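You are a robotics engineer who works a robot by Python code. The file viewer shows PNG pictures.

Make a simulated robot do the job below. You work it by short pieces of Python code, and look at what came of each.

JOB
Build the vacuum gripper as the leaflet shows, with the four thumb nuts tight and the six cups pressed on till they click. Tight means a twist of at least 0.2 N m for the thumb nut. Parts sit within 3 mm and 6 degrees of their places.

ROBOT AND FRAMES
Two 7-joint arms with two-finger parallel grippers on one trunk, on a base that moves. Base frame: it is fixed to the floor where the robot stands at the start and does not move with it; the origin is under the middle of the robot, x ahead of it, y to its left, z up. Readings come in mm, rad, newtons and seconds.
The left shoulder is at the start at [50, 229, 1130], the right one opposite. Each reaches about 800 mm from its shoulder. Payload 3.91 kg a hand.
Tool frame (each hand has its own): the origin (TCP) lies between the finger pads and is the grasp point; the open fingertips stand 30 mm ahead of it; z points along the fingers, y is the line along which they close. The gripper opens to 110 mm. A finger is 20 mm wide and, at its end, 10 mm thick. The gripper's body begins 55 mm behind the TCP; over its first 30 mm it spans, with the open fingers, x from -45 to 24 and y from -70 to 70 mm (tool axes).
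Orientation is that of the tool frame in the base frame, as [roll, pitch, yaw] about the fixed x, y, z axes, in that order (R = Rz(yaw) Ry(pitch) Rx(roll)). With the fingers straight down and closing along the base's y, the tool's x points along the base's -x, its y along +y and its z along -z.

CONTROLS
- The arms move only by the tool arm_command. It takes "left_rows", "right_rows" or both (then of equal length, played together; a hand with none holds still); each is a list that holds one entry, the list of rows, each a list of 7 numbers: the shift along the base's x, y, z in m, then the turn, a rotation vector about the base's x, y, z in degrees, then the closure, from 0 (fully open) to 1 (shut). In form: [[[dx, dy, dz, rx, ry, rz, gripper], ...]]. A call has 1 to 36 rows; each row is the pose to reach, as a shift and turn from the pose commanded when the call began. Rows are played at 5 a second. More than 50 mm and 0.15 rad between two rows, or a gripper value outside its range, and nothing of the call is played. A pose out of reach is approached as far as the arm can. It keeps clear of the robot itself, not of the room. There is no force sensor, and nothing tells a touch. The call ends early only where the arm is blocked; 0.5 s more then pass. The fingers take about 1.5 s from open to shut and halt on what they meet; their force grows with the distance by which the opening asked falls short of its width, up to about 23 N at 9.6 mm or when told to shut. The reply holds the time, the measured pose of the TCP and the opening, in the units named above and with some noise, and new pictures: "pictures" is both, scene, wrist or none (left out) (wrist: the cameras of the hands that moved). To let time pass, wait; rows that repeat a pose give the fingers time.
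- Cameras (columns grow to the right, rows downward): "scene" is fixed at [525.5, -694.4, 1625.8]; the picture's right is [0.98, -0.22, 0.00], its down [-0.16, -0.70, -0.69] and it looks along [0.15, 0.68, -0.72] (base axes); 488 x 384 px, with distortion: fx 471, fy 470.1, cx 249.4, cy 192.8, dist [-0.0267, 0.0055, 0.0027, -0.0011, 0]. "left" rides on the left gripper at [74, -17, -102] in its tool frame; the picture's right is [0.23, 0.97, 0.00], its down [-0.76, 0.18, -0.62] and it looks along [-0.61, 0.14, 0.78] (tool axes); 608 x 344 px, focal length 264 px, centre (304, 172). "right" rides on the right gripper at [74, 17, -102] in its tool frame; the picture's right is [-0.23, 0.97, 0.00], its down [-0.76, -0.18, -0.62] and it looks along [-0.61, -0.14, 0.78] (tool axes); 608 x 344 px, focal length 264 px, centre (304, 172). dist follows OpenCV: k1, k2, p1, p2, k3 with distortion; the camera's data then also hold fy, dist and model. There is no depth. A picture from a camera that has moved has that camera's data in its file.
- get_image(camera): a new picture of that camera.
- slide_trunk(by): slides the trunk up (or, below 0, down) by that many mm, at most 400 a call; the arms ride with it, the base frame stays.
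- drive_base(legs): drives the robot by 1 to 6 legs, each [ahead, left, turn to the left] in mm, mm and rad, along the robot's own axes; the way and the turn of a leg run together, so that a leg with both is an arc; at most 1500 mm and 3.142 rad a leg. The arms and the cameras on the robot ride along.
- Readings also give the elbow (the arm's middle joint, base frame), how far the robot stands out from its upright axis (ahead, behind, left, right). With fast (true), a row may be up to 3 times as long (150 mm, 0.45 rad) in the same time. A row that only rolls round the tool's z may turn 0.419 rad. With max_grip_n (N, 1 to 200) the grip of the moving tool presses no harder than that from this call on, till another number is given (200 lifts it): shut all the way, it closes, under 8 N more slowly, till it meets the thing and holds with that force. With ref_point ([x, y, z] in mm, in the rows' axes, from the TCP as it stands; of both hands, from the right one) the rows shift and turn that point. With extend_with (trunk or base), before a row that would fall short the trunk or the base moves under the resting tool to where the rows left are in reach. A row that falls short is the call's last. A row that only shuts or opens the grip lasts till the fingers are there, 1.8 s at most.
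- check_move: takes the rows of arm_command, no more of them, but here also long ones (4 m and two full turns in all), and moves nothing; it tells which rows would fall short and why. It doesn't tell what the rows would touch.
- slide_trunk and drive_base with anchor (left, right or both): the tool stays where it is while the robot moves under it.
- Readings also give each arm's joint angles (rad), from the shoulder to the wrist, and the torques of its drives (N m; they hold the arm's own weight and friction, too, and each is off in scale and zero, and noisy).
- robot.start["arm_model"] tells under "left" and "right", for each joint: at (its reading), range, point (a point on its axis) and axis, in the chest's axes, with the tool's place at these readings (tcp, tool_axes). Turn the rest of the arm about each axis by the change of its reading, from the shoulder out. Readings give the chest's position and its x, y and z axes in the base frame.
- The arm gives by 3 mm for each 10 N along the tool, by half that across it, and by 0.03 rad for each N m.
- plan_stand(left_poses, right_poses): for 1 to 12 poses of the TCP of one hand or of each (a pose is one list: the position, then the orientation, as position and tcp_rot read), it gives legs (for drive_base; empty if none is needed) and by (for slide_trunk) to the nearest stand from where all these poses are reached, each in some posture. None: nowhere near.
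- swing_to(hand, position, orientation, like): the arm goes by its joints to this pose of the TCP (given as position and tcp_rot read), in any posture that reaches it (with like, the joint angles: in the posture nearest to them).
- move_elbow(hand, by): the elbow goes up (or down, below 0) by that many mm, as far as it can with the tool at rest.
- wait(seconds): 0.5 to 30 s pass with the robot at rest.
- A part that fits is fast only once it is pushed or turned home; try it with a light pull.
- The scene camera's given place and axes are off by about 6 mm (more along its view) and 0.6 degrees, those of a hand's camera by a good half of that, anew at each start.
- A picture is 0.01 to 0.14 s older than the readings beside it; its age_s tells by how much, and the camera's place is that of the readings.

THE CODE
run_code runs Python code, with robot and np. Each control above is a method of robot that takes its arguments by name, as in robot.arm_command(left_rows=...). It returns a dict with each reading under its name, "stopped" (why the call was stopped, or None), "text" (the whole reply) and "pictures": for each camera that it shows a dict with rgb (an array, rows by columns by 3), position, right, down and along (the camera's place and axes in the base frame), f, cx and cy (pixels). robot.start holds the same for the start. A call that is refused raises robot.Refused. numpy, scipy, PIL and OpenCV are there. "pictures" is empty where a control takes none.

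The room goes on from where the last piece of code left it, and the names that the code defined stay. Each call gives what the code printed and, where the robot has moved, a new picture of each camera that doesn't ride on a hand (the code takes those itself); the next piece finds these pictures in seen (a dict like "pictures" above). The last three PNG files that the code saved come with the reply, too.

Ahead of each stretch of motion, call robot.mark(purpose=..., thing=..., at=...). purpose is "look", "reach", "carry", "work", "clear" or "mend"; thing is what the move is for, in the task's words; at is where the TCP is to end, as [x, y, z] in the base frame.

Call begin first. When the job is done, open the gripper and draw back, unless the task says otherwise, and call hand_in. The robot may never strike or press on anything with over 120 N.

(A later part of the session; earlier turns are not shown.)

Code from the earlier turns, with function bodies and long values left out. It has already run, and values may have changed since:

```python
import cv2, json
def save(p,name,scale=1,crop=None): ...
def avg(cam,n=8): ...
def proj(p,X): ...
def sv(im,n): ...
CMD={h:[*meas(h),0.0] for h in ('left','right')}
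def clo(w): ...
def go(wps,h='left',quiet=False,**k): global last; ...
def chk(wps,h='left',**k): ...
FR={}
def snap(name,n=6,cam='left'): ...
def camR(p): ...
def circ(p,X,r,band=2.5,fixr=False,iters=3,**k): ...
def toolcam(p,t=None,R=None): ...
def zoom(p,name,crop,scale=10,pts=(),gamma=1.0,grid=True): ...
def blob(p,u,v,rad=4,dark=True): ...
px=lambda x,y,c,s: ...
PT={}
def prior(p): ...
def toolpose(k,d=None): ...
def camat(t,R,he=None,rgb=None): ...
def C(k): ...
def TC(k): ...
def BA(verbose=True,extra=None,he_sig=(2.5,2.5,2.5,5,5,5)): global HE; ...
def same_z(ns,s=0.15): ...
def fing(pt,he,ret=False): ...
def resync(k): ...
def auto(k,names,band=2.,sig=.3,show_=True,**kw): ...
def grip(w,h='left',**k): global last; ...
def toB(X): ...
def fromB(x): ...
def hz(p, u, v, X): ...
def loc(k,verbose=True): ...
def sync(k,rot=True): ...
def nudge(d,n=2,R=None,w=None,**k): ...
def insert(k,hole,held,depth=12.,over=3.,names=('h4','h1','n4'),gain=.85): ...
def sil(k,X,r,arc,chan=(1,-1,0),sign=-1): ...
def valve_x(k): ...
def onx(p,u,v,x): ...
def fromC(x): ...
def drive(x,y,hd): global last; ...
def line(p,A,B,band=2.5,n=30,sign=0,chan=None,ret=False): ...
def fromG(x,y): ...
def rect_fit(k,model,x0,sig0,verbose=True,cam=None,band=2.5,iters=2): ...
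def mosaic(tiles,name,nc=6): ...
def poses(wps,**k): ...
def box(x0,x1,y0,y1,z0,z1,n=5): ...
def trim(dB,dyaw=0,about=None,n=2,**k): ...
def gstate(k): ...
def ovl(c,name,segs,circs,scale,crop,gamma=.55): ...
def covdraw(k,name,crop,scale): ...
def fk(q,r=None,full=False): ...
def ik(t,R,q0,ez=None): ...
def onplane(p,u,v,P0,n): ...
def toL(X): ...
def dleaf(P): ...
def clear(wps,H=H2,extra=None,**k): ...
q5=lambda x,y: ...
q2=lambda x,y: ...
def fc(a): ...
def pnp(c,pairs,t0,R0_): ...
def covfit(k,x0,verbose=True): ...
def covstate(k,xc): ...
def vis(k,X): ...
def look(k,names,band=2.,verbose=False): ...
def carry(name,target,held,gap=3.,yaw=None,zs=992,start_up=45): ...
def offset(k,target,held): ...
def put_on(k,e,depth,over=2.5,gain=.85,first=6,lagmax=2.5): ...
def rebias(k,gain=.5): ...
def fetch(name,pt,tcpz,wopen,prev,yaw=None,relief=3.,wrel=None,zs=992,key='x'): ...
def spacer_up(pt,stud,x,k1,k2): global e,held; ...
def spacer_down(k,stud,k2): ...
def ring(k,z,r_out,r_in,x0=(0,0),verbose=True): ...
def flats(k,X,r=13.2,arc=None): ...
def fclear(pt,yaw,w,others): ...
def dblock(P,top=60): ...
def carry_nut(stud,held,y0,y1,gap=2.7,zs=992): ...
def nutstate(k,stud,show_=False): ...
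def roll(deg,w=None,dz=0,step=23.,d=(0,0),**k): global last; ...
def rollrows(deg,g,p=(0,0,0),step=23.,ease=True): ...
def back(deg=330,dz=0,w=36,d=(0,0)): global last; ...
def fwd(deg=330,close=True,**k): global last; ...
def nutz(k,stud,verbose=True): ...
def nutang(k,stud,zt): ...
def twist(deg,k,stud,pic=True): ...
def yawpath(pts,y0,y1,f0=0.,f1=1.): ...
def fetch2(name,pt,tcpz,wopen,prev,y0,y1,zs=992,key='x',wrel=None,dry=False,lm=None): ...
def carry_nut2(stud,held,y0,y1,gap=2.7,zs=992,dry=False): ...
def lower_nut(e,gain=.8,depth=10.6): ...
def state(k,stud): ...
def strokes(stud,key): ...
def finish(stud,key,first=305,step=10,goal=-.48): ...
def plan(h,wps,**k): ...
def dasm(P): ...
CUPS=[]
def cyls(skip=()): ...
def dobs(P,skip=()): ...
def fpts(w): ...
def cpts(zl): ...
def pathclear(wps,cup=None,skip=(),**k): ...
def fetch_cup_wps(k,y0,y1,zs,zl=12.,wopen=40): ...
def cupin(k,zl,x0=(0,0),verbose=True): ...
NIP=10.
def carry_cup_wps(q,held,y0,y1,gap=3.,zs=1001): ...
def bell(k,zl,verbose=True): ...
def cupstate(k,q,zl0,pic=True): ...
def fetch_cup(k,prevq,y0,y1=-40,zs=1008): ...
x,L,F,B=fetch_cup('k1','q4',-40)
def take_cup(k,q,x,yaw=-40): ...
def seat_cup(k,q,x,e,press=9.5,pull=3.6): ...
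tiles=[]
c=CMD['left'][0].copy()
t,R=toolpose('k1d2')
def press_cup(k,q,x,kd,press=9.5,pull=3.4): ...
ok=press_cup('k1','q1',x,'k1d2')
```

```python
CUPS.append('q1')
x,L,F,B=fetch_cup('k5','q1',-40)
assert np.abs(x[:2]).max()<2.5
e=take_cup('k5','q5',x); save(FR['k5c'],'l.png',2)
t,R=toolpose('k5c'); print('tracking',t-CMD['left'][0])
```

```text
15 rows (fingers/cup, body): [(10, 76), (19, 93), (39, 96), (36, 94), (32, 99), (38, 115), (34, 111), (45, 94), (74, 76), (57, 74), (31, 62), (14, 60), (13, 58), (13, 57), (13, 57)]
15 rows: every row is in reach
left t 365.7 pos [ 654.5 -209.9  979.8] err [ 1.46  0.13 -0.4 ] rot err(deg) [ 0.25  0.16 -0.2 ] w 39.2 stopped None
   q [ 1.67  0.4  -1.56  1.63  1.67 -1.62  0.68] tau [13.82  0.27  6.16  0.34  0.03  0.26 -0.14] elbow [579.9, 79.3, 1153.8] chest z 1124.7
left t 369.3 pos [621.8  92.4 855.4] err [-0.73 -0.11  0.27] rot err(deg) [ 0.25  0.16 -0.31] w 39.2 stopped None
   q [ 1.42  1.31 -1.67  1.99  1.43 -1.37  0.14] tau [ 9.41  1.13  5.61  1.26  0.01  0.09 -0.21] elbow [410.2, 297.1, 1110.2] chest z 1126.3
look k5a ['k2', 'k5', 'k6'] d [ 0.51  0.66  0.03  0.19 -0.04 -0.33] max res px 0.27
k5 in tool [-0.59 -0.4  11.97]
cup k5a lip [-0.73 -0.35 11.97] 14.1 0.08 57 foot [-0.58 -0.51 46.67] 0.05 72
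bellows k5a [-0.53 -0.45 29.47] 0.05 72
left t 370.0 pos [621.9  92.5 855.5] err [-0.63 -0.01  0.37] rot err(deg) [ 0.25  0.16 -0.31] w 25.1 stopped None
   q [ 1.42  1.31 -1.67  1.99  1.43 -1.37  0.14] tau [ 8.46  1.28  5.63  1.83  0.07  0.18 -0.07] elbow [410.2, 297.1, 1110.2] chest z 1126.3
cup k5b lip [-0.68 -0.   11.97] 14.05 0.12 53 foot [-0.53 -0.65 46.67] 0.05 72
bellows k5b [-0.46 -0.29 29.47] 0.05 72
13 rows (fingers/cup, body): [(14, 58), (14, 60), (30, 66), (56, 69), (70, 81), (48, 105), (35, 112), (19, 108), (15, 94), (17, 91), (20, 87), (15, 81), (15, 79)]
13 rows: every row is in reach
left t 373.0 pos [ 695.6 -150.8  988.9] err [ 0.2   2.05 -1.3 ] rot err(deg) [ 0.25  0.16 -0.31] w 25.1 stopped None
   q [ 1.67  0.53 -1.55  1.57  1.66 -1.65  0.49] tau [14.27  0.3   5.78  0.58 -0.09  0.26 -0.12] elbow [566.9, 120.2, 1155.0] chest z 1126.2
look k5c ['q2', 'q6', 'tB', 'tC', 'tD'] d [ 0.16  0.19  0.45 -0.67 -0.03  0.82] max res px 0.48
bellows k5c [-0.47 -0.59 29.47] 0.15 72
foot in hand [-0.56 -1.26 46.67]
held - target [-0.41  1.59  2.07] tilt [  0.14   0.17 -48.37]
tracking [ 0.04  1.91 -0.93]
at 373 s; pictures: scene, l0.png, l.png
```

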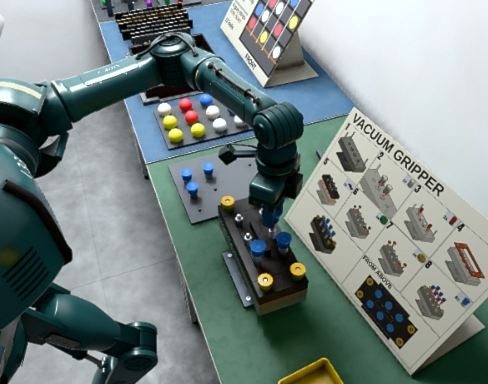

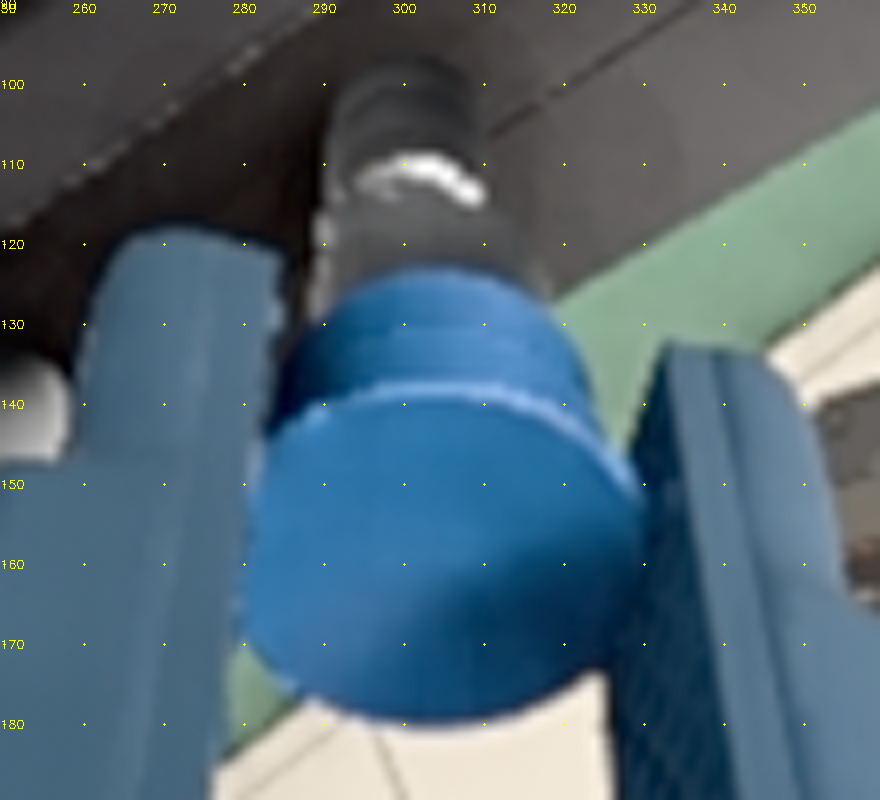

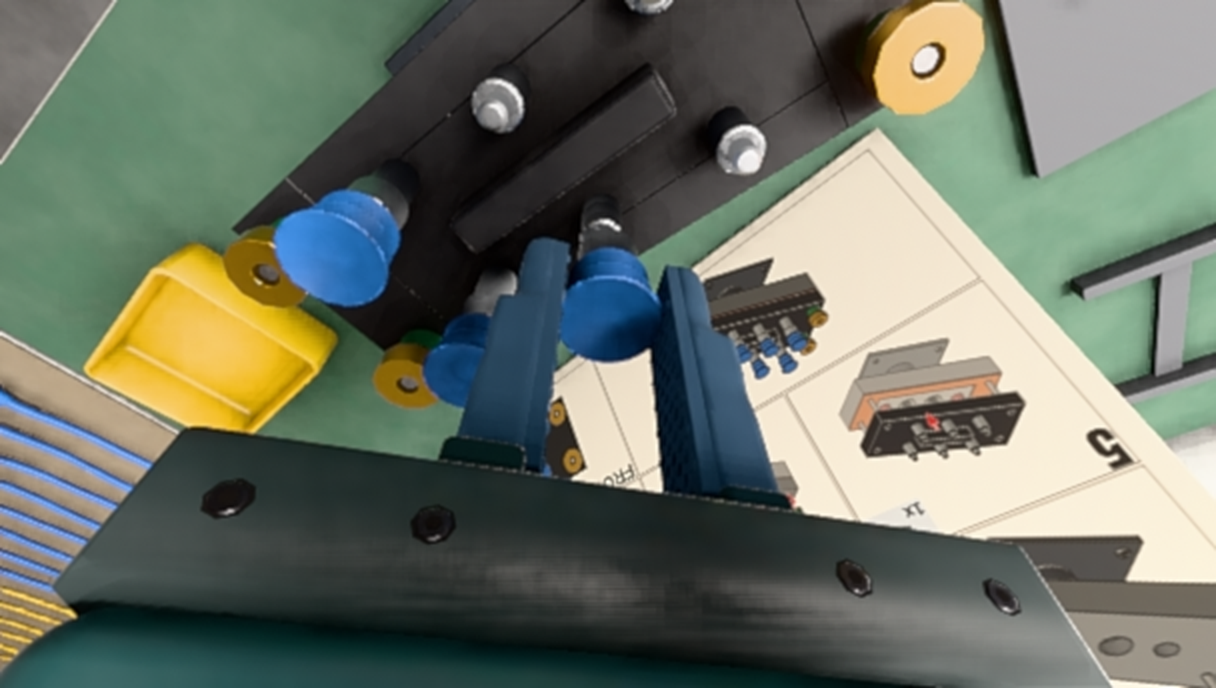

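```python
def slide_cup(k,q,x):
    zl=x[2]; L,F=cupin(k+'b',zl,x[:2],verbose=False); e=offset(k+'c',PT[q]+[0,0,NIP],F); te=toolpose(k+'c')[0]-CMD['left'][0]
    d=-(e[:2]-.45*te[:2]); print('trim',d); c=CMD['left'][0]+[*d,0]; z0=c[2]-e[2]+.5*te[2]
    robot.mark(purpose='carry',thing='cup',at=[c[0],c[1],z0-NIP])
    go([([c[0],c[1],min(z0+1.5,c[2])],None,None,.9),([c[0],c[1],z0-2],None,None,3),([c[0],c[1],z0-7],None,None,3)],ease=False)
    f=cupstate(k+'d',q,zl); t,R=toolpose(k+'d'); hand=(t+R.apply([0,0,zl+34.7]))[2]-PT[q][2]
    offset(k+'d',PT[q],F); print('tracking',t-CMD['left'][0])
    return hand<5.2 and f<5.5
if slide_cup('k5','q5',x): print(press_cup('k5','q5',x,'k5d'))
```

```text
held - target [-0.04  2.07  2.07] tilt [  0.14   0.17 -48.37]
trim [ 0.06 -1.21]
left t 374.3 pos [ 694.2 -153.8  979.9] err [-1.26  0.26 -0.77] rot err(deg) [ 0.25  0.16 -0.31] w 25.1 stopped None
   q [ 1.66  0.52 -1.55  1.58  1.65 -1.64  0.5 ] tau [14.47  0.51  6.33  0.72  0.07  0.15 -0.21] elbow [567.8, 119.0, 1151.8] chest z 1126.2
look k5d ['q2', 'q6', 'tB', 'tC', 'tD'] d [ 0.09  0.03  0.54 -1.   -0.01  1.07] max res px 0.52
   foot above shoulder: by picture 1.83 by hand 2.85 side [0.27 0.54] mad 0.09 | tcp z 980.05 lag -0.61 w 25.1
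held - target [-0.52  0.26  2.85] tilt [  0.12   0.26 -48.37]
tracking [-0.43  1.29 -0.61]
bellows k5d [-0.44 -0.19 29.47] 0.15 72
axis off [-0.21  0.56]
left t 375.5 pos [ 694.8 -154.3  978.9] err [-0.79  0.1   8.  ] rot err(deg) [ 0.25 -0.21 -0.2 ] w 25.1 stopped None
   q [ 1.65  0.52 -1.55  1.58  1.64 -1.63  0.5 ] tau [ 7.81 -0.58  1.67  0.92 -0.15  0.77 -0.14] elbow [569.0, 116.7, 1150.0] chest z 1126.1
look k5e ['q2', 'q6', 'tC', 'tD'] d [-0.14  0.01 -0.35 -0.33 -0.06  0.3 ] max res px 0.5
   foot above shoulder: by picture 0.42 by hand 0.96 side [0.15 0.31] mad 0.05 | tcp z 978.16 lag 7.26 w 25.1
bellows k5e [-0.44 -0.1  29.47] 0.1 72
left t 376.3 pos [ 694.9 -154.3  978.9] err [-0.69  0.1  -3.16] rot err(deg) [ 0.37  0.21 -0.26] w 25.1 stopped None
   q [ 1.65  0.52 -1.55  1.58  1.64 -1.64  0.5 ] tau [17.95  0.3   8.36  0.62  0.15  0.03 -0.18] elbow [569.0, 116.7, 1150.0] chest z 1126.2
look k5f ['q2', 'q6', 'tC', 'tD'] d [ 0.46  0.5  -0.41 -0.06 -0.23  0.24] max res px 0.41
   foot above shoulder: by picture 0.31 by hand 0.87 side [0.16 0.33] mad 0.08 | tcp z 978.07 lag -3.99 w 25.1
bellows k5f [-0.5  -0.12 29.47] 0.13 72
rise under the pull -0.09 raw 0.0
True
at 376 s; pictures: scene, l.png
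```

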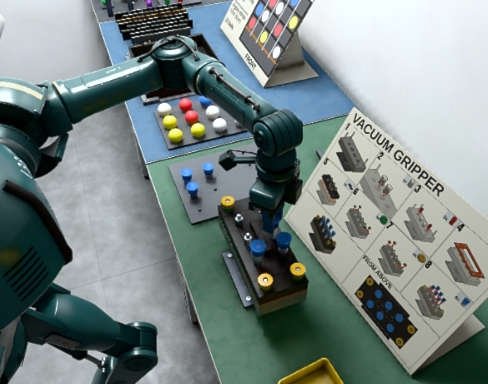

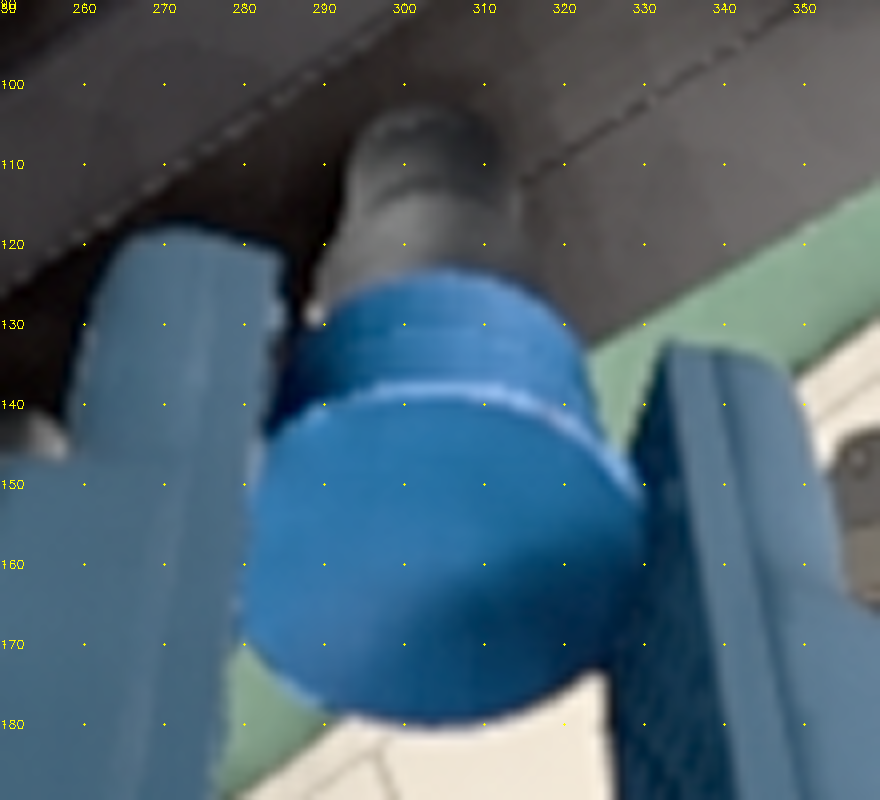

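```python
CUPS.append('q5')
x,L,F,B=fetch_cup('k2','q5',-40)
assert np.abs(x[:2]).max()<2.5
e=take_cup('k2','q2',x); save(FR['k2c'],'l.png',2)
t,R=toolpose('k2c'); print('tracking',t-CMD['left'][0])
```

```text
14 rows (fingers/cup, body): [(12, 78), (26, 94), (35, 95), (33, 96), (38, 109), (37, 114), (53, 95), (78, 86), (58, 90), (32, 82), (14, 75), (13, 71), (13, 69), (13, 66)]
14 rows: every row is in reach
left t 376.9 pos [ 695.4 -153.5  982.8] err [-0.19  0.9   0.74] rot err(deg) [-0.12  0.18 -0.2 ] w 39.2 stopped None
   q [ 1.66  0.52 -1.54  1.57  1.65 -1.64  0.5 ] tau [14.37 -0.55  6.11  0.28  0.02  0.14 -0.15] elbow [568.6, 117.1, 1148.4] chest z 1126.6
left t 380.2 pos [568.4  84.2 855.1] err [ 0.21 -0.11  0.02] rot err(deg) [-0.05  0.26 -0.31] w 39.2 stopped None
   q [ 1.4   1.41 -1.69  2.2   1.38 -1.36  0.25] tau [ 6.98  1.86  5.24  2.4  -0.04  0.14 -0.12] elbow [381.6, 312.3, 1112.5] chest z 1126.4
look k2a ['k2', 'k3'] d [ 0.25 -0.07 -0.19  0.07 -0.01 -0.13] max res px 0.25
k2 in tool [-0.13 -0.56 11.56]
cup k2a lip [-0.29 -0.62 11.56] 14.13 0.06 53 foot [-0.1  -0.58 46.26] 0.05 72
bellows k2a [-0.04 -0.56 29.06] 0.05 72
left t 380.9 pos [568.3  84.2 855.2] err [ 0.11 -0.11  0.12] rot err(deg) [-0.05  0.26 -0.31] w 25.2 stopped None
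   q [ 1.4   1.41 -1.69  2.2   1.38 -1.36  0.25] tau [ 7.02  1.78  5.06  1.85 -0.03  0.14 -0.15] elbow [381.6, 312.3, 1112.5] chest z 1126.4
cup k2b lip [-0.49  0.02 11.56] 14.12 0.1 53 foot [-0.17 -0.48 46.26] 0.05 72
bellows k2b [-0.11 -0.2  29.06] 0.05 72
13 rows (fingers/cup, body): [(14, 71), (14, 74), (31, 85), (62, 86), (76, 93), (59, 111), (32, 118), (20, 110), (16, 95), (18, 91), (15, 87), (12, 80), (12, 79)]
13 rows: every row is in reach
left t 384.0 pos [ 646.2 -159.2  988.7] err [ 0.01  0.91 -1.11] rot err(deg) [-0.05  0.26 -0.31] w 25.2 stopped None
   q [ 1.69  0.56 -1.54  1.76  1.69 -1.65  0.65] tau [13.39 -0.54  6.13  0.13  0.04  0.14 -0.09] elbow [567.7, 127.9, 1153.5] chest z 1121.6
look k2c ['q3', 'q6', 'tC'] d [ 0.01  0.33  0.87 -0.23 -0.12  0.34] max res px 0.49
bellows k2c [-0.09 -0.14 29.06] 0.05 72
foot in hand [-0.13 -0.35 46.26]
held - target [0.5  1.42 2.49] tilt [ -0.14   0.17 -48.36]
tracking [ 0.61  1.34 -0.51]
at 384 s; pictures: scene, l0.png, l.png
```

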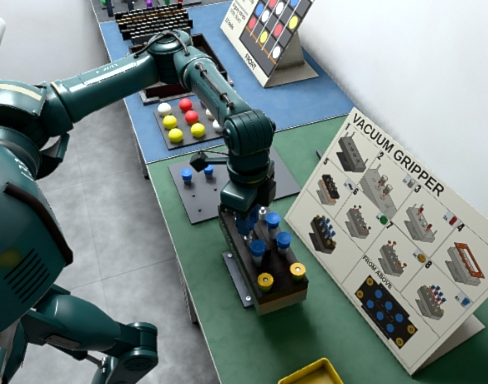

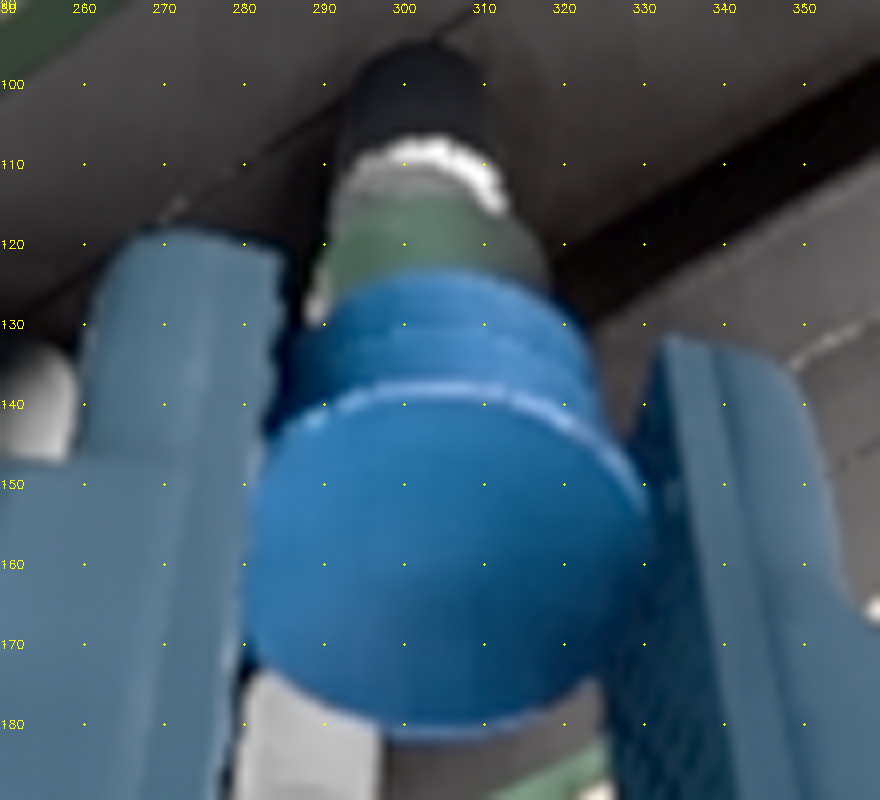

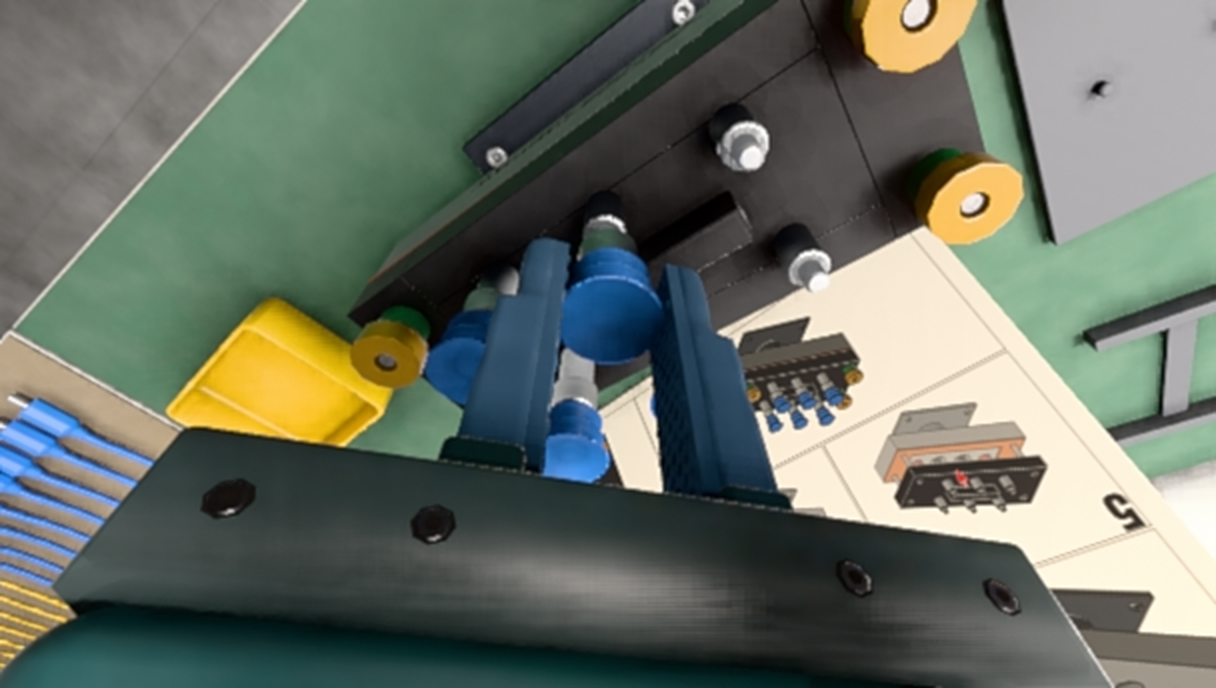

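```python
if slide_cup('k2','q2',x): print(press_cup('k2','q2',x,'k2d'))
```

```text
held - target [0.44 1.3  2.49] tilt [ -0.14   0.17 -48.36]
trim [-0.17 -0.7 ]
left t 385.4 pos [ 646.  -160.4  978.2] err [-0.02  0.41 -1.86] rot err(deg) [-0.05  0.26 -0.31] w 25.2 stopped None
   q [ 1.67  0.56 -1.55  1.77  1.67 -1.63  0.65] tau [13.54  0.23  5.66  0.1  -0.06  0.26 -0.1 ] elbow [561.6, 128.8, 1150.7] chest z 1121.6
look k2d ['q3', 'q6', 'tC'] d [-0.19  0.82  0.26 -0.04 -0.03  0.56] max res px 0.31
   foot above shoulder: by picture 2.02 by hand 1.74 side [0.27 0.52] mad 0.05 | tcp z 978.55 lag -1.51 w 25.2
held - target [ 0.17 -0.04  1.74] tilt [ -0.16   0.18 -48.34]
tracking [ 0.51  0.71 -1.51]
bellows k2d [-0.01 -0.09 29.06] 0.05 72
axis off [0.33 0.31]
left t 386.4 pos [ 644.5 -160.7  977. ] err [-1.33  0.3   6.49] rot err(deg) [-0.17 -0.15 -0.26] w 25.2 stopped None
   q [ 1.67  0.56 -1.55  1.77  1.66 -1.62  0.66] tau [ 6.52  0.62  1.15  0.4  -0.31  0.25 -0.2 ] elbow [563.8, 127.3, 1150.4] chest z 1122.9
look k2e ['q6', 'tC'] d [ 1.08  0.58  0.14  0.23 -0.24  0.28] max res px 0.27
   foot above shoulder: by picture 0.17 by hand 0.3 side [0.06 0.13] mad 0.04 | tcp z 977.11 lag 6.6 w 25.2
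bellows k2e [ 0.03  0.06 29.06] 0.05 72
left t 387.3 pos [ 644.6 -160.7  977. ] err [-1.23  0.3  -4.01] rot err(deg) [ 0.03  0.35 -0.2 ] w 25.2 stopped None
   q [ 1.67  0.56 -1.55  1.77  1.67 -1.63  0.66] tau [16.4   0.17  8.04  0.02 -0.17  0.06 -0.13] elbow [560.2, 128.6, 1147.3] chest z 1122.1
look k2f ['q3', 'q6', 'tC'] d [ 0.45  0.15  0.21 -0.06 -0.19  0.45] max res px 0.26
   foot above shoulder: by picture -0.27 by hand 0.29 side [0.09 0.18] mad 0.05 | tcp z 977.1 lag -3.9 w 25.2
bellows k2f [-0.08  0.06 29.06] 0.05 72
rise under the pull -0.0 raw 0.0
True
at 387 s; pictures: scene, l.png
```

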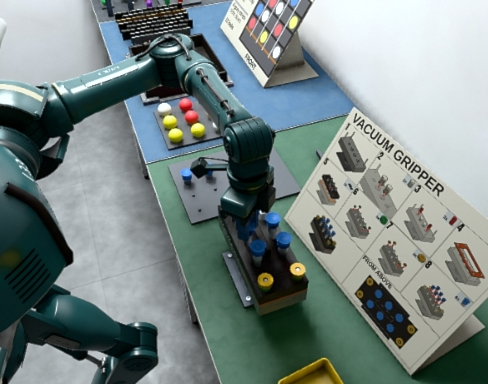

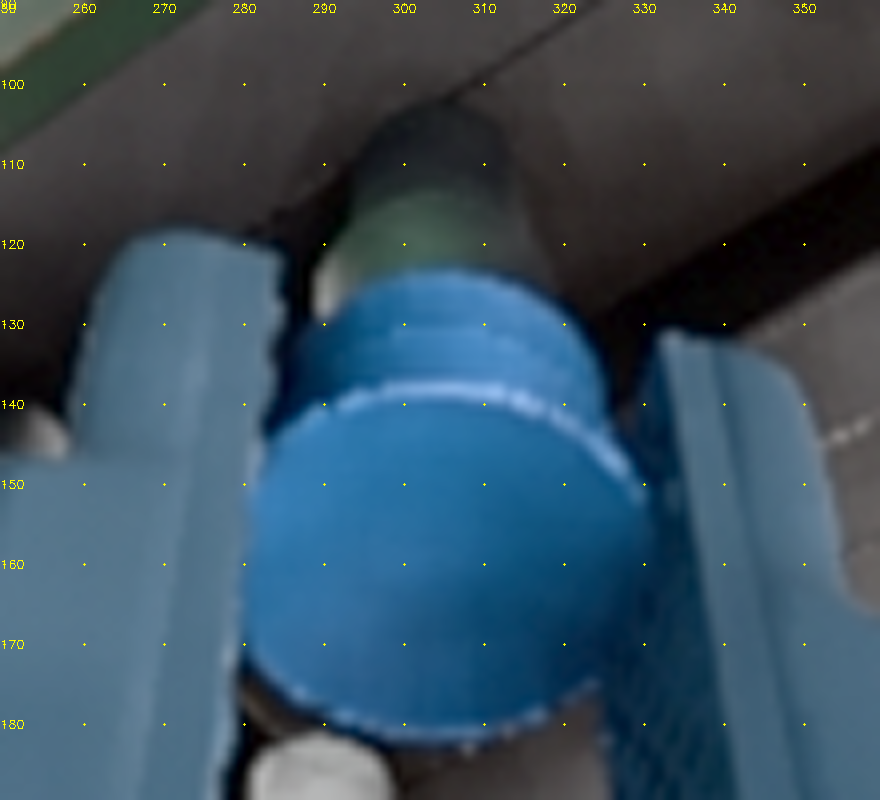

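```python
CUPS.append('q2')
x,L,F,B=fetch_cup('k6','q2',-40)
assert np.abs(x[:2]).max()<2.5
e=take_cup('k6','q6',x); save(FR['k6c'],'l.png',2)
def barrel(k,q):
    t,R=toolpose(k); S=R.inv().apply(PT[q]-t); f=circ(TC(k),S,7.,band=1.2,arc=(-60,60),fixr=True,sign=-1); print(k,'barrel top by picture',f['X'],'by landmarks',S,round(f['mad'],2),'tracking',t-CMD['left'][0])
barrel('k6c','q6')
```

```text
15 rows (fingers/cup, body): [(10, 77), (18, 93), (39, 95), (35, 93), (38, 97), (36, 107), (57, 98), (90, 91), (80, 99), (55, 115), (30, 110), (14, 89), (14, 75), (14, 69), (14, 66)]
15 rows: every row is in reach
left t 387.8 pos [ 646.9 -160.3  981.3] err [1.07 0.7  0.29] rot err(deg) [-0.05  0.26 -0.2 ] w 39.5 stopped None
   q [ 1.67  0.56 -1.54  1.76  1.67 -1.64  0.65] tau [13.04 -0.64  5.98  0.39  0.01  0.16 -0.12] elbow [564.6, 127.5, 1151.4] chest z 1122.5
left t 391.4 pos [614.7 142.6 853.3] err [-0.15  0.8  -1.8 ] rot err(deg) [ 0.03  0.35 -0.2 ] w 39.5 stopped None
   q [ 1.38  1.43 -1.62  1.97  1.45 -1.36 -0.01] tau [ 8.32  1.23  5.79  1.91  0.08  0.13 -0.12] elbow [378.9, 313.0, 1112.2] chest z 1123.2
look k6a ['k3', 'k6'] d [ 0.61 -0.36  0.26 -0.03  0.03  0.11] max res px 0.14
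k6 in tool [ 0.31 -0.33 10.44]
cup k6a lip [ 0.36 -0.36 10.44] 14.06 0.08 58 foot [ 0.34 -0.43 45.14] 0.05 72
bellows k6a [ 0.48 -0.4  27.94] 0.05 72
left t 392.2 pos [614.7 142.5 853.5] err [-0.15  0.7  -1.6 ] rot err(deg) [ 0.03  0.35 -0.2 ] w 25.3 stopped None
   q [ 1.38  1.43 -1.62  1.97  1.45 -1.36 -0.01] tau [ 7.75  2.4   5.61  1.8   0.06  0.15 -0.04] elbow [378.9, 313.0, 1112.2] chest z 1123.2
cup k6b lip [ 0.44 -0.19 10.44] 14.09 0.1 52 foot [ 0.48 -0.49 45.14] 0.05 72
bellows k6b [ 0.67 -0.27 27.94] 0.03 72
13 rows (fingers/cup, body): [(16, 71), (16, 86), (34, 113), (53, 104), (81, 90), (83, 91), (56, 106), (37, 104), (22, 92), (24, 91), (18, 85), (14, 79), (14, 78)]
13 rows: every row is in reach
left t 395.3 pos [ 690.3 -103.7  988.2] err [ 1.07  0.46 -0.51] rot err(deg) [ 0.17  0.16 -0.14] w 25.3 stopped None
   q [ 1.66  0.67 -1.53  1.68  1.66 -1.66  0.45] tau [13.85  0.2   6.08  1.06 -0.05  0.16 -0.12] elbow [550.4, 160.8, 1154.3] chest z 1126.5
look k6c ['q3', 'tB'] d [-0.05 -0.03  0.27  0.05  0.04 -0.03] max res px 0.2
bellows k6c [ 0.67 -0.68 27.94] 0.12 72
foot in hand [ 0.48 -1.3  45.14]
held - target [-0.28 -0.08  3.02] tilt [  0.04   0.15 -48.26]
k6c barrel top by picture [ 0.73 -1.08 58.15] by landmarks [ 0.28 -1.05 58.15] 0.05 tracking [0.33 0.46 0.02]
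at 395 s; pictures: scene, l0.png, l.png
```

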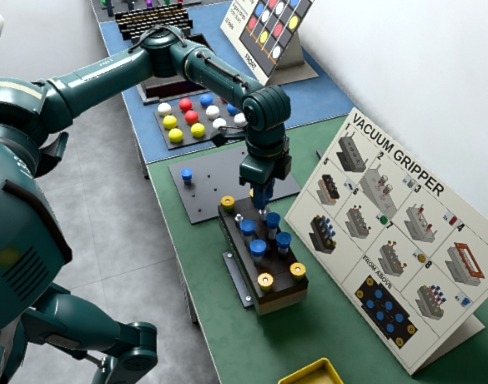

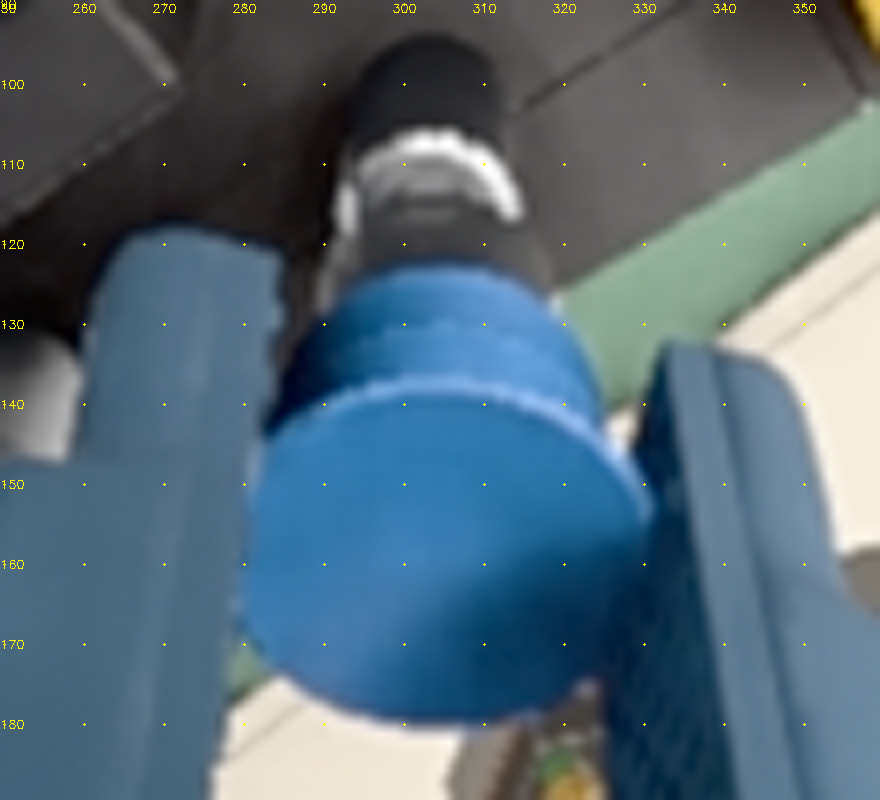

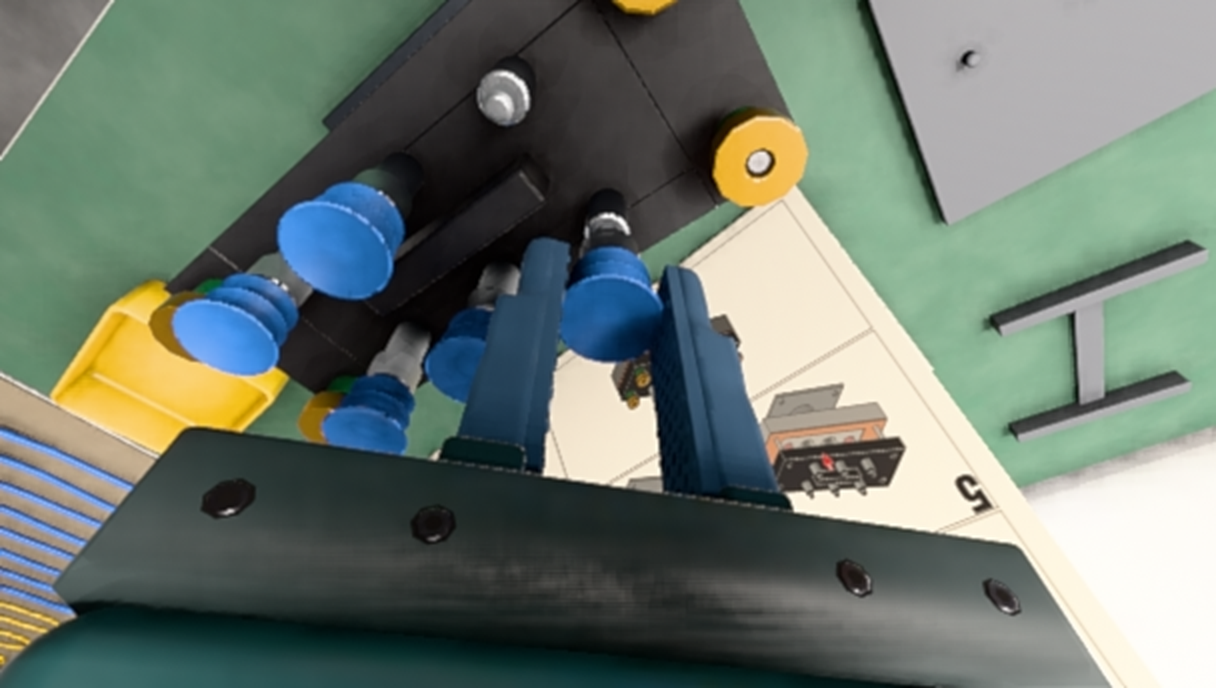

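```python
if slide_cup('k6','q6',x): print(press_cup('k6','q6',x,'k6d'))
```

```text
held - target [0.24 0.53 3.02] tilt [  0.04   0.15 -48.26]
trim [-0.09 -0.33]
left t 396.8 pos [ 689.1 -104.1  979.1] err [-0.03  0.38  0.4 ] rot err(deg) [-0.04  0.18 -0.26] w 25.3 stopped None
   q [ 1.64  0.68 -1.54  1.68  1.64 -1.64  0.45] tau [13.12  0.98  5.77 -0.12 -0.2  -0.05 -0.09] elbow [551.7, 161.5, 1147.1] chest z 1126.4
look k6d ['q3', 'tB'] d [-0.37 -0.54  0.06 -0.09  0.09 -0.09] max res px 0.16
   foot above shoulder: by picture 1.98 by hand 3.27 side [0.26 0.5 ] mad 0.07 | tcp z 978.98 lag 0.28 w 25.3
held - target [-0.21  0.35  3.28] tilt [ -0.15   0.14 -48.35]
tracking [0.02 0.74 0.28]
bellows k6d [ 0.83 -0.46 27.94] 0.1 72
axis off [-0.21  0.84]
left t 397.7 pos [ 688.1 -104.7  977.6] err [-1.16  0.29  8.19] rot err(deg) [-0.03  0.02 -0.08] w 25.3 stopped None
   q [ 1.64  0.68 -1.54  1.68  1.63 -1.64  0.45] tau [ 7.78 -0.13  1.99 -0.05 -0.48  0.6  -0.14] elbow [550.8, 158.9, 1142.6] chest z 1126.5
look k6e ['q3', 'tB'] d [ 0.46  0.41  0.26  0.18 -0.11 -0.18] max res px 0.18
   foot above shoulder: by picture 0.5 by hand 1.19 side [-0.01 -0.03] mad 0.1 | tcp z 976.9 lag 7.49 w 25.3
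bellows k6e [ 0.79 -0.4  27.94] 0.1 72
left t 398.5 pos [ 688.2 -104.7  977.7] err [-1.06  0.29 -3.1 ] rot err(deg) [ 0.23  0.33 -0.08] w 25.3 stopped None
   q [ 1.64  0.67 -1.53  1.68  1.64 -1.65  0.46] tau [17.2   0.21  7.72 -0.1  -0.31  0.09 -0.12] elbow [550.8, 158.9, 1142.6] chest z 1126.7
look k6f ['q3', 'tB'] d [ 0.52  0.23  0.15  0.12 -0.13 -0.18] max res px 0.15
   foot above shoulder: by picture -0.1 by hand 1.33 side [0.04 0.08] mad 0.12 | tcp z 977.04 lag -3.77 w 25.3
bellows k6f [ 0.75 -0.48 27.94] 0.12 72
rise under the pull 0.13 raw 0.10000000000002274
True
at 399 s; pictures: scene, l.png
```

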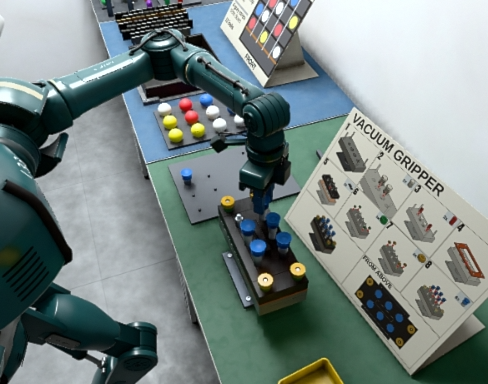

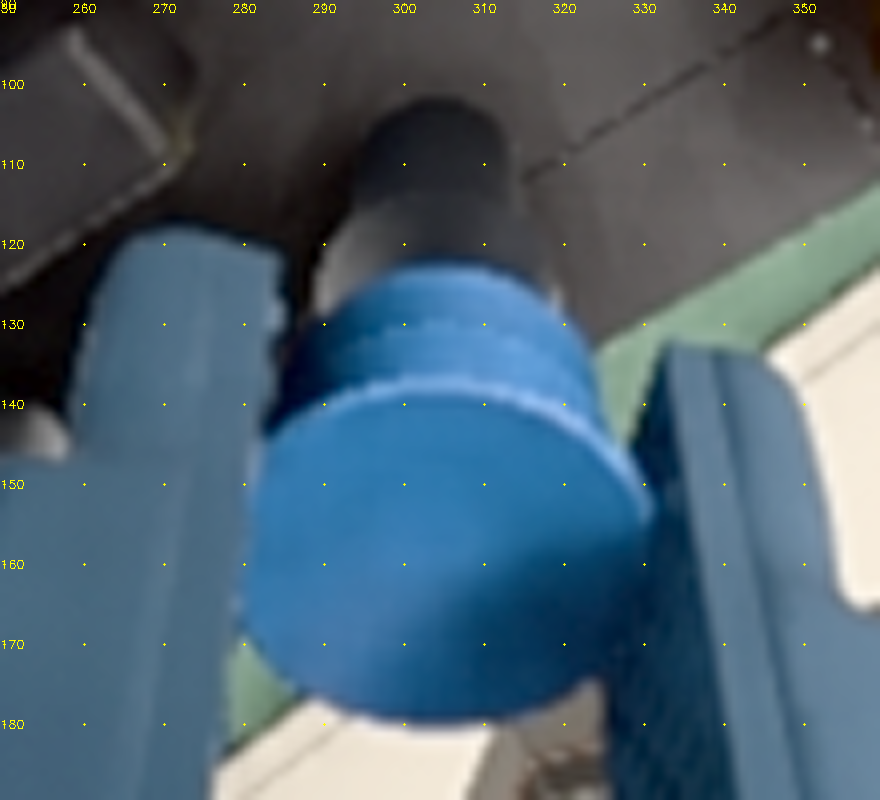

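```python
CUPS.append('q6')
x,L,F,B=fetch_cup('k3','q6',-40)
assert np.abs(x[:2]).max()<2.5
e=take_cup('k3','q3',x); save(FR['k3c'],'l.png',2); barrel('k3c','q3')
```

```text
14 rows (fingers/cup, body): [(12, 77), (24, 93), (40, 94), (38, 93), (37, 97), (61, 98), (92, 95), (125, 107), (156, 127), (159, 112), (161, 90), (161, 75), (161, 69), (161, 66)]
14 rows: every row is in reach
left t 399.1 pos [ 689.6 -105.4  980.4] err [ 0.34 -0.41 -0.4 ] rot err(deg) [ 0.24  0.32 -0.2 ] w 39.2 stopped None
   q [ 1.64  0.67 -1.53  1.68  1.64 -1.66  0.45] tau [14.38 -0.01  5.97  0.75  0.14  0.09 -0.12] elbow [551.5, 158.8, 1148.1] chest z 1127.1
left t 402.2 pos [560.2 133.  854.6] err [-0.45 -0.57 -0.51] rot err(deg) [ 0.12  0.2  -0.08] w 39.2 stopped None
   q [ 1.36  1.55 -1.66  2.18  1.4  -1.33  0.09] tau [ 5.7   2.66  4.99  1.6  -0.08  0.2  -0.15] elbow [343.9, 325.2, 1120.9] chest z 1126.6
look k3a ['k3'] d [ 1.04  0.18  0.45  0.01 -0.05 -0.  ] max res px 0.24
k3 in tool [ 0.48  0.11 11.53]
cup k3a lip [ 0.61 -0.01 11.53] 14.14 0.1 53 foot [ 0.74 -0.17 46.23] 0.05 72
bellows k3a [ 0.89 -0.14 29.03] 0.05 72
left t 403.4 pos [560.1 133.1 854.6] err [-0.55 -0.47 -0.51] rot err(deg) [ 0.12  0.2  -0.08] w 25.1 stopped None
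   q [ 1.36  1.55 -1.66  2.18  1.4  -1.33  0.09] tau [ 5.93  2.    5.22  1.59  0.02  0.18 -0.07] elbow [343.9, 325.2, 1120.9] chest z 1126.6
cup k3b lip [ 0.8  -0.19 11.53] 13.8 0.1 52 foot [ 0.58 -0.15 46.23] 0.05 72
bellows k3b [ 0.73 -0.13 29.03] 0.04 72
13 rows (fingers/cup, body): [(163, 115), (163, 117), (163, 125), (146, 117), (115, 102), (87, 100), (61, 110), (36, 107), (21, 94), (23, 91), (14, 86), (11, 80), (11, 79)]
13 rows: every row is in reach
left t 406.3 pos [ 638.9 -111.9  989.3] err [-0.61 -0.57 -0.49] rot err(deg) [ 0.12  0.2  -0.08] w 25.1 stopped None
   q [ 1.69  0.71 -1.54  1.87  1.69 -1.65  0.61] tau [13.   -0.09  6.13  0.7  -0.03  0.22 -0.17] elbow [542.9, 168.7, 1152.6] chest z 1122.9
look k3c ['tA', 'tB'] d [ 0.2   0.35  0.17  0.16 -0.09 -0.16] max res px 0.17
bellows k3c [ 0.63 -0.14 29.03] 0.05 72
foot in hand [ 0.39 -0.19 46.23]
held - target [0.32 0.22 2.23] tilt [  0.1    0.16 -48.21]
k3c barrel top by picture [ 0.56 -0.63 58.46] by landmarks [ 0.46 -0.57 58.46] 0.05 tracking [ 0.28  0.25 -0.77]
at 406 s; pictures: scene, l0.png, l.png
```

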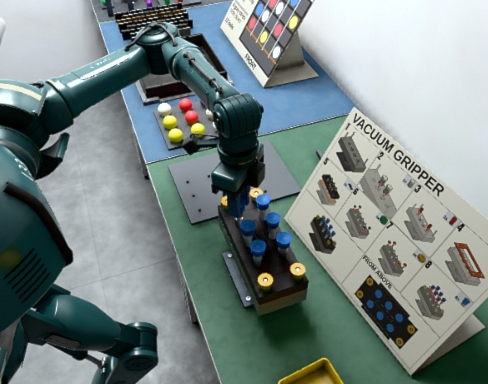

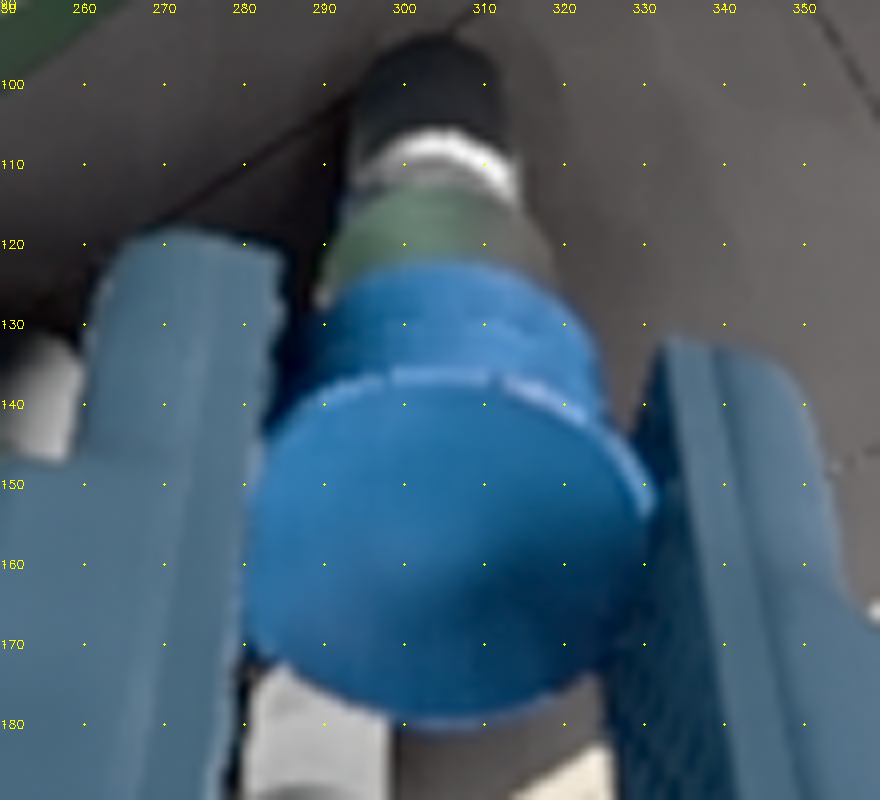

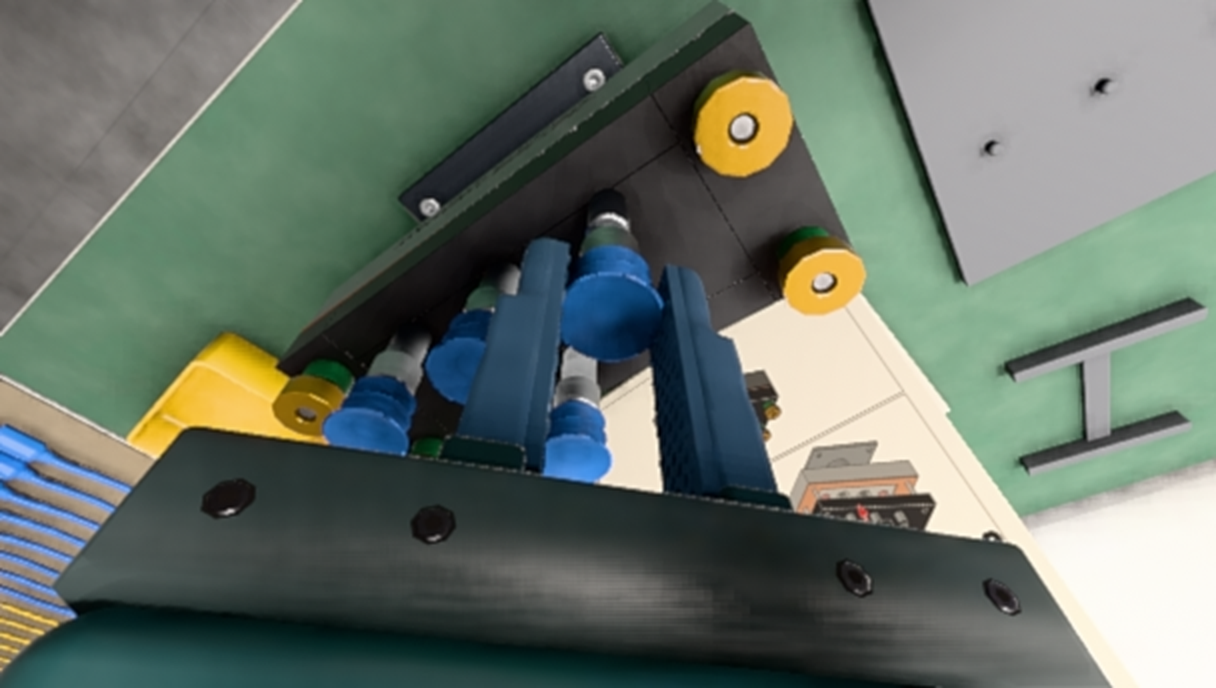

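```python
if slide_cup('k3','q3',x): print(press_cup('k3','q3',x,'k3d'))
```

```text
held - target [0.2  0.37 2.23] tilt [  0.1    0.16 -48.21]
trim [-0.07 -0.26]
left t 407.5 pos [ 638.9 -112.   980.9] err [-0.54 -0.41  0.73] rot err(deg) [ 0.2   0.29 -0.08] w 25.1 stopped None
   q [ 1.67  0.71 -1.54  1.88  1.68 -1.64  0.61] tau [12.68  0.49  5.64  0.21 -0.21  0.24 -0.16] elbow [545.2, 169.9, 1149.2] chest z 1122.8
look k3d ['tA', 'tB'] d [ 0.15  0.43  0.22  0.18 -0.1  -0.22] max res px 0.22
   foot above shoulder: by picture 2.9 by hand 3.6 side [0.09 0.18] mad 0.04 | tcp z 980.38 lag 0.21 w 25.1
held - target [-0.13  0.18  3.6 ] tilt [  0.13   0.21 -48.23]
tracking [0.06 0.27 0.21]
bellows k3d [ 0.72 -0.14 29.03] 0.05 72
axis off [-0.19  0.13]
left t 408.7 pos [ 638.5 -110.9  978.2] err [-1.06  0.77  7.71] rot err(deg) [-0.   -0.15 -0.14] w 25.1 stopped None
   q [ 1.67  0.72 -1.54  1.88  1.67 -1.63  0.61] tau [ 6.8  -1.02  1.11  1.05 -0.22  0.63 -0.08] elbow [543.1, 173.6, 1146.3] chest z 1122.5
look k3e ['tA', 'tB'] d [ 0.34 -0.1   0.35  0.09 -0.2  -0.23] max res px 0.33
   foot above shoulder: by picture 0.36 by hand 1.05 side [0.07 0.14] mad 0.05 | tcp z 977.84 lag 7.35 w 25.1
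bellows k3e [ 0.8  -0.18 29.03] 0.05 72
left t 409.6 pos [ 638.6 -110.9  978.3] err [-0.96  0.77 -3.44] rot err(deg) [ 0.22  0.12 -0.14] w 25.1 stopped None
   q [ 1.67  0.72 -1.54  1.89  1.67 -1.64  0.62] tau [14.93 -0.19  7.59  0.68  0.26 -0.22 -0.15] elbow [542.0, 172.8, 1148.2] chest z 1122.1
look k3f ['tA', 'tB'] d [ 0.1  -0.16  0.15  0.01 -0.09 -0.12] max res px 0.19
   foot above shoulder: by picture 0.04 by hand 1.22 side [0.07 0.13] mad 0.05 | tcp z 978.01 lag -3.73 w 25.1
bellows k3f [ 0.72 -0.22 29.03] 0.05 72
rise under the pull 0.17 raw 0.09999999999990905
True
at 410 s; pictures: scene, l.png
```

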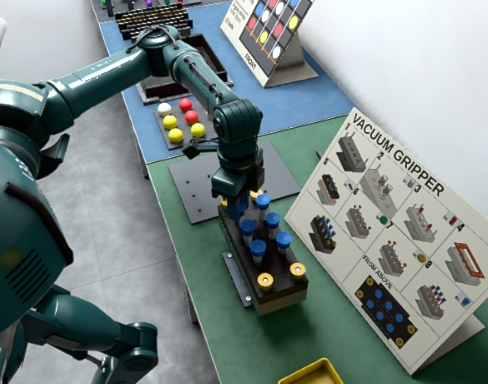

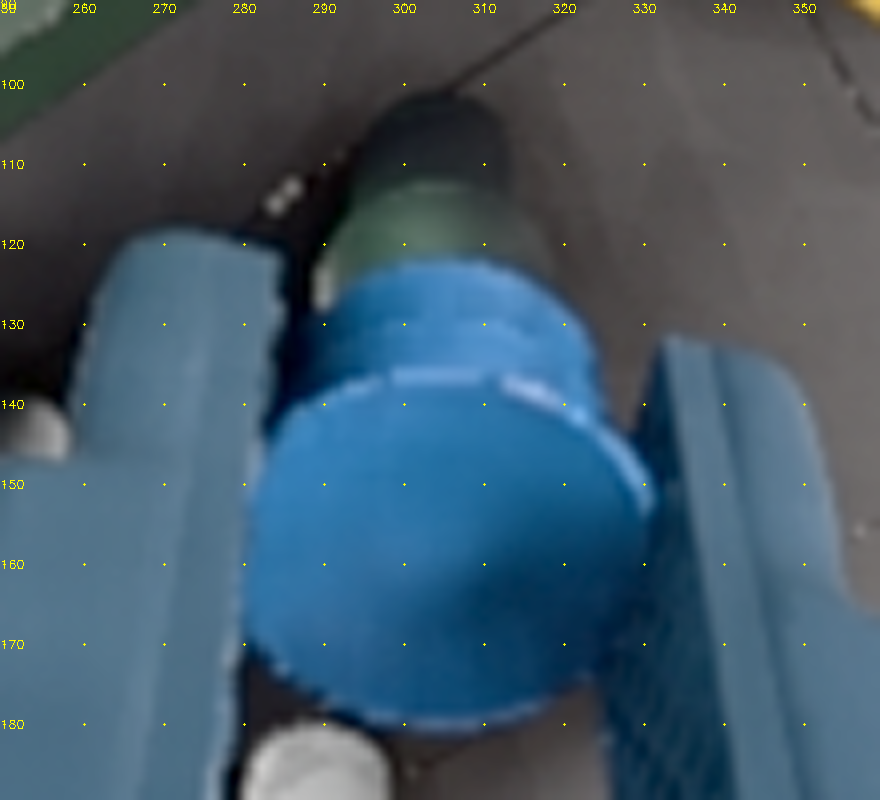

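```python
CUPS.append('q3'); c0=CMD['left'][0].copy(); g=np.array([622,-105,1095.])
g0=CMD['left'][2]; CMD['left'][2]=clo(39)
wps=[(c0+[0,0,30],None,None,20),(c0+[-6,2,65],None,70,28),(g,None,110,25)]
o=pathclear(wps,skip=('q3',)); rr=chk(wps); CMD['left'][2]=g0
assert o.min()>=6 and 'every row' in rr['text']
robot.mark(purpose='clear',thing='cup',at=list(g)); grip(39); snap('q3o',4); go(wps)
p=snap('end',8); save(p,'l.png',2)
s=avg('scene',10); zoom(s,'s.png',(195,170,335,325),7,grid=False,gamma=.8)
s0=robot.start['pictures']['scene']; sv(np.hstack([cv2.resize(a['rgb'],None,fx=1.6,fy=1.6,interpolation=cv2.INTER_CUBIC) for a in (s0,s)]),'s0.png')
```

```text
7 rows (fingers/cup, body): [(9, 77), (14, 95), (32, 115), (52, 135), (75, 157), (95, 177), (103, 184)]
7 rows: every row is in reach
left t 410.1 pos [ 637.8 -110.6  982. ] err [-1.76  1.07  0.26] rot err(deg) [ 0.14  0.03 -0.03] w 39.1 stopped None
   q [ 1.67  0.72 -1.54  1.89  1.67 -1.64  0.62] tau [13.03 -0.55  6.18  0.62  0.07  0.14 -0.24] elbow [544.8, 173.3, 1146.7] chest z 1123.5
left t 412.0 pos [ 621.1 -103.7 1094.4] err [-0.9  1.3 -0.6] rot err(deg) [-0.14 -0.03 -0.08] w 109.4 stopped None
   q [ 1.9   0.71 -1.46  1.84  1.9  -1.81  0.63] tau [12.48 -1.72  5.79 -1.14  0.04  0.05 -0.16] elbow [533.6, 172.9, 1208.2] chest z 1124.1
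at 412 s; pictures: scene, l.png, s.png, s0.png
```

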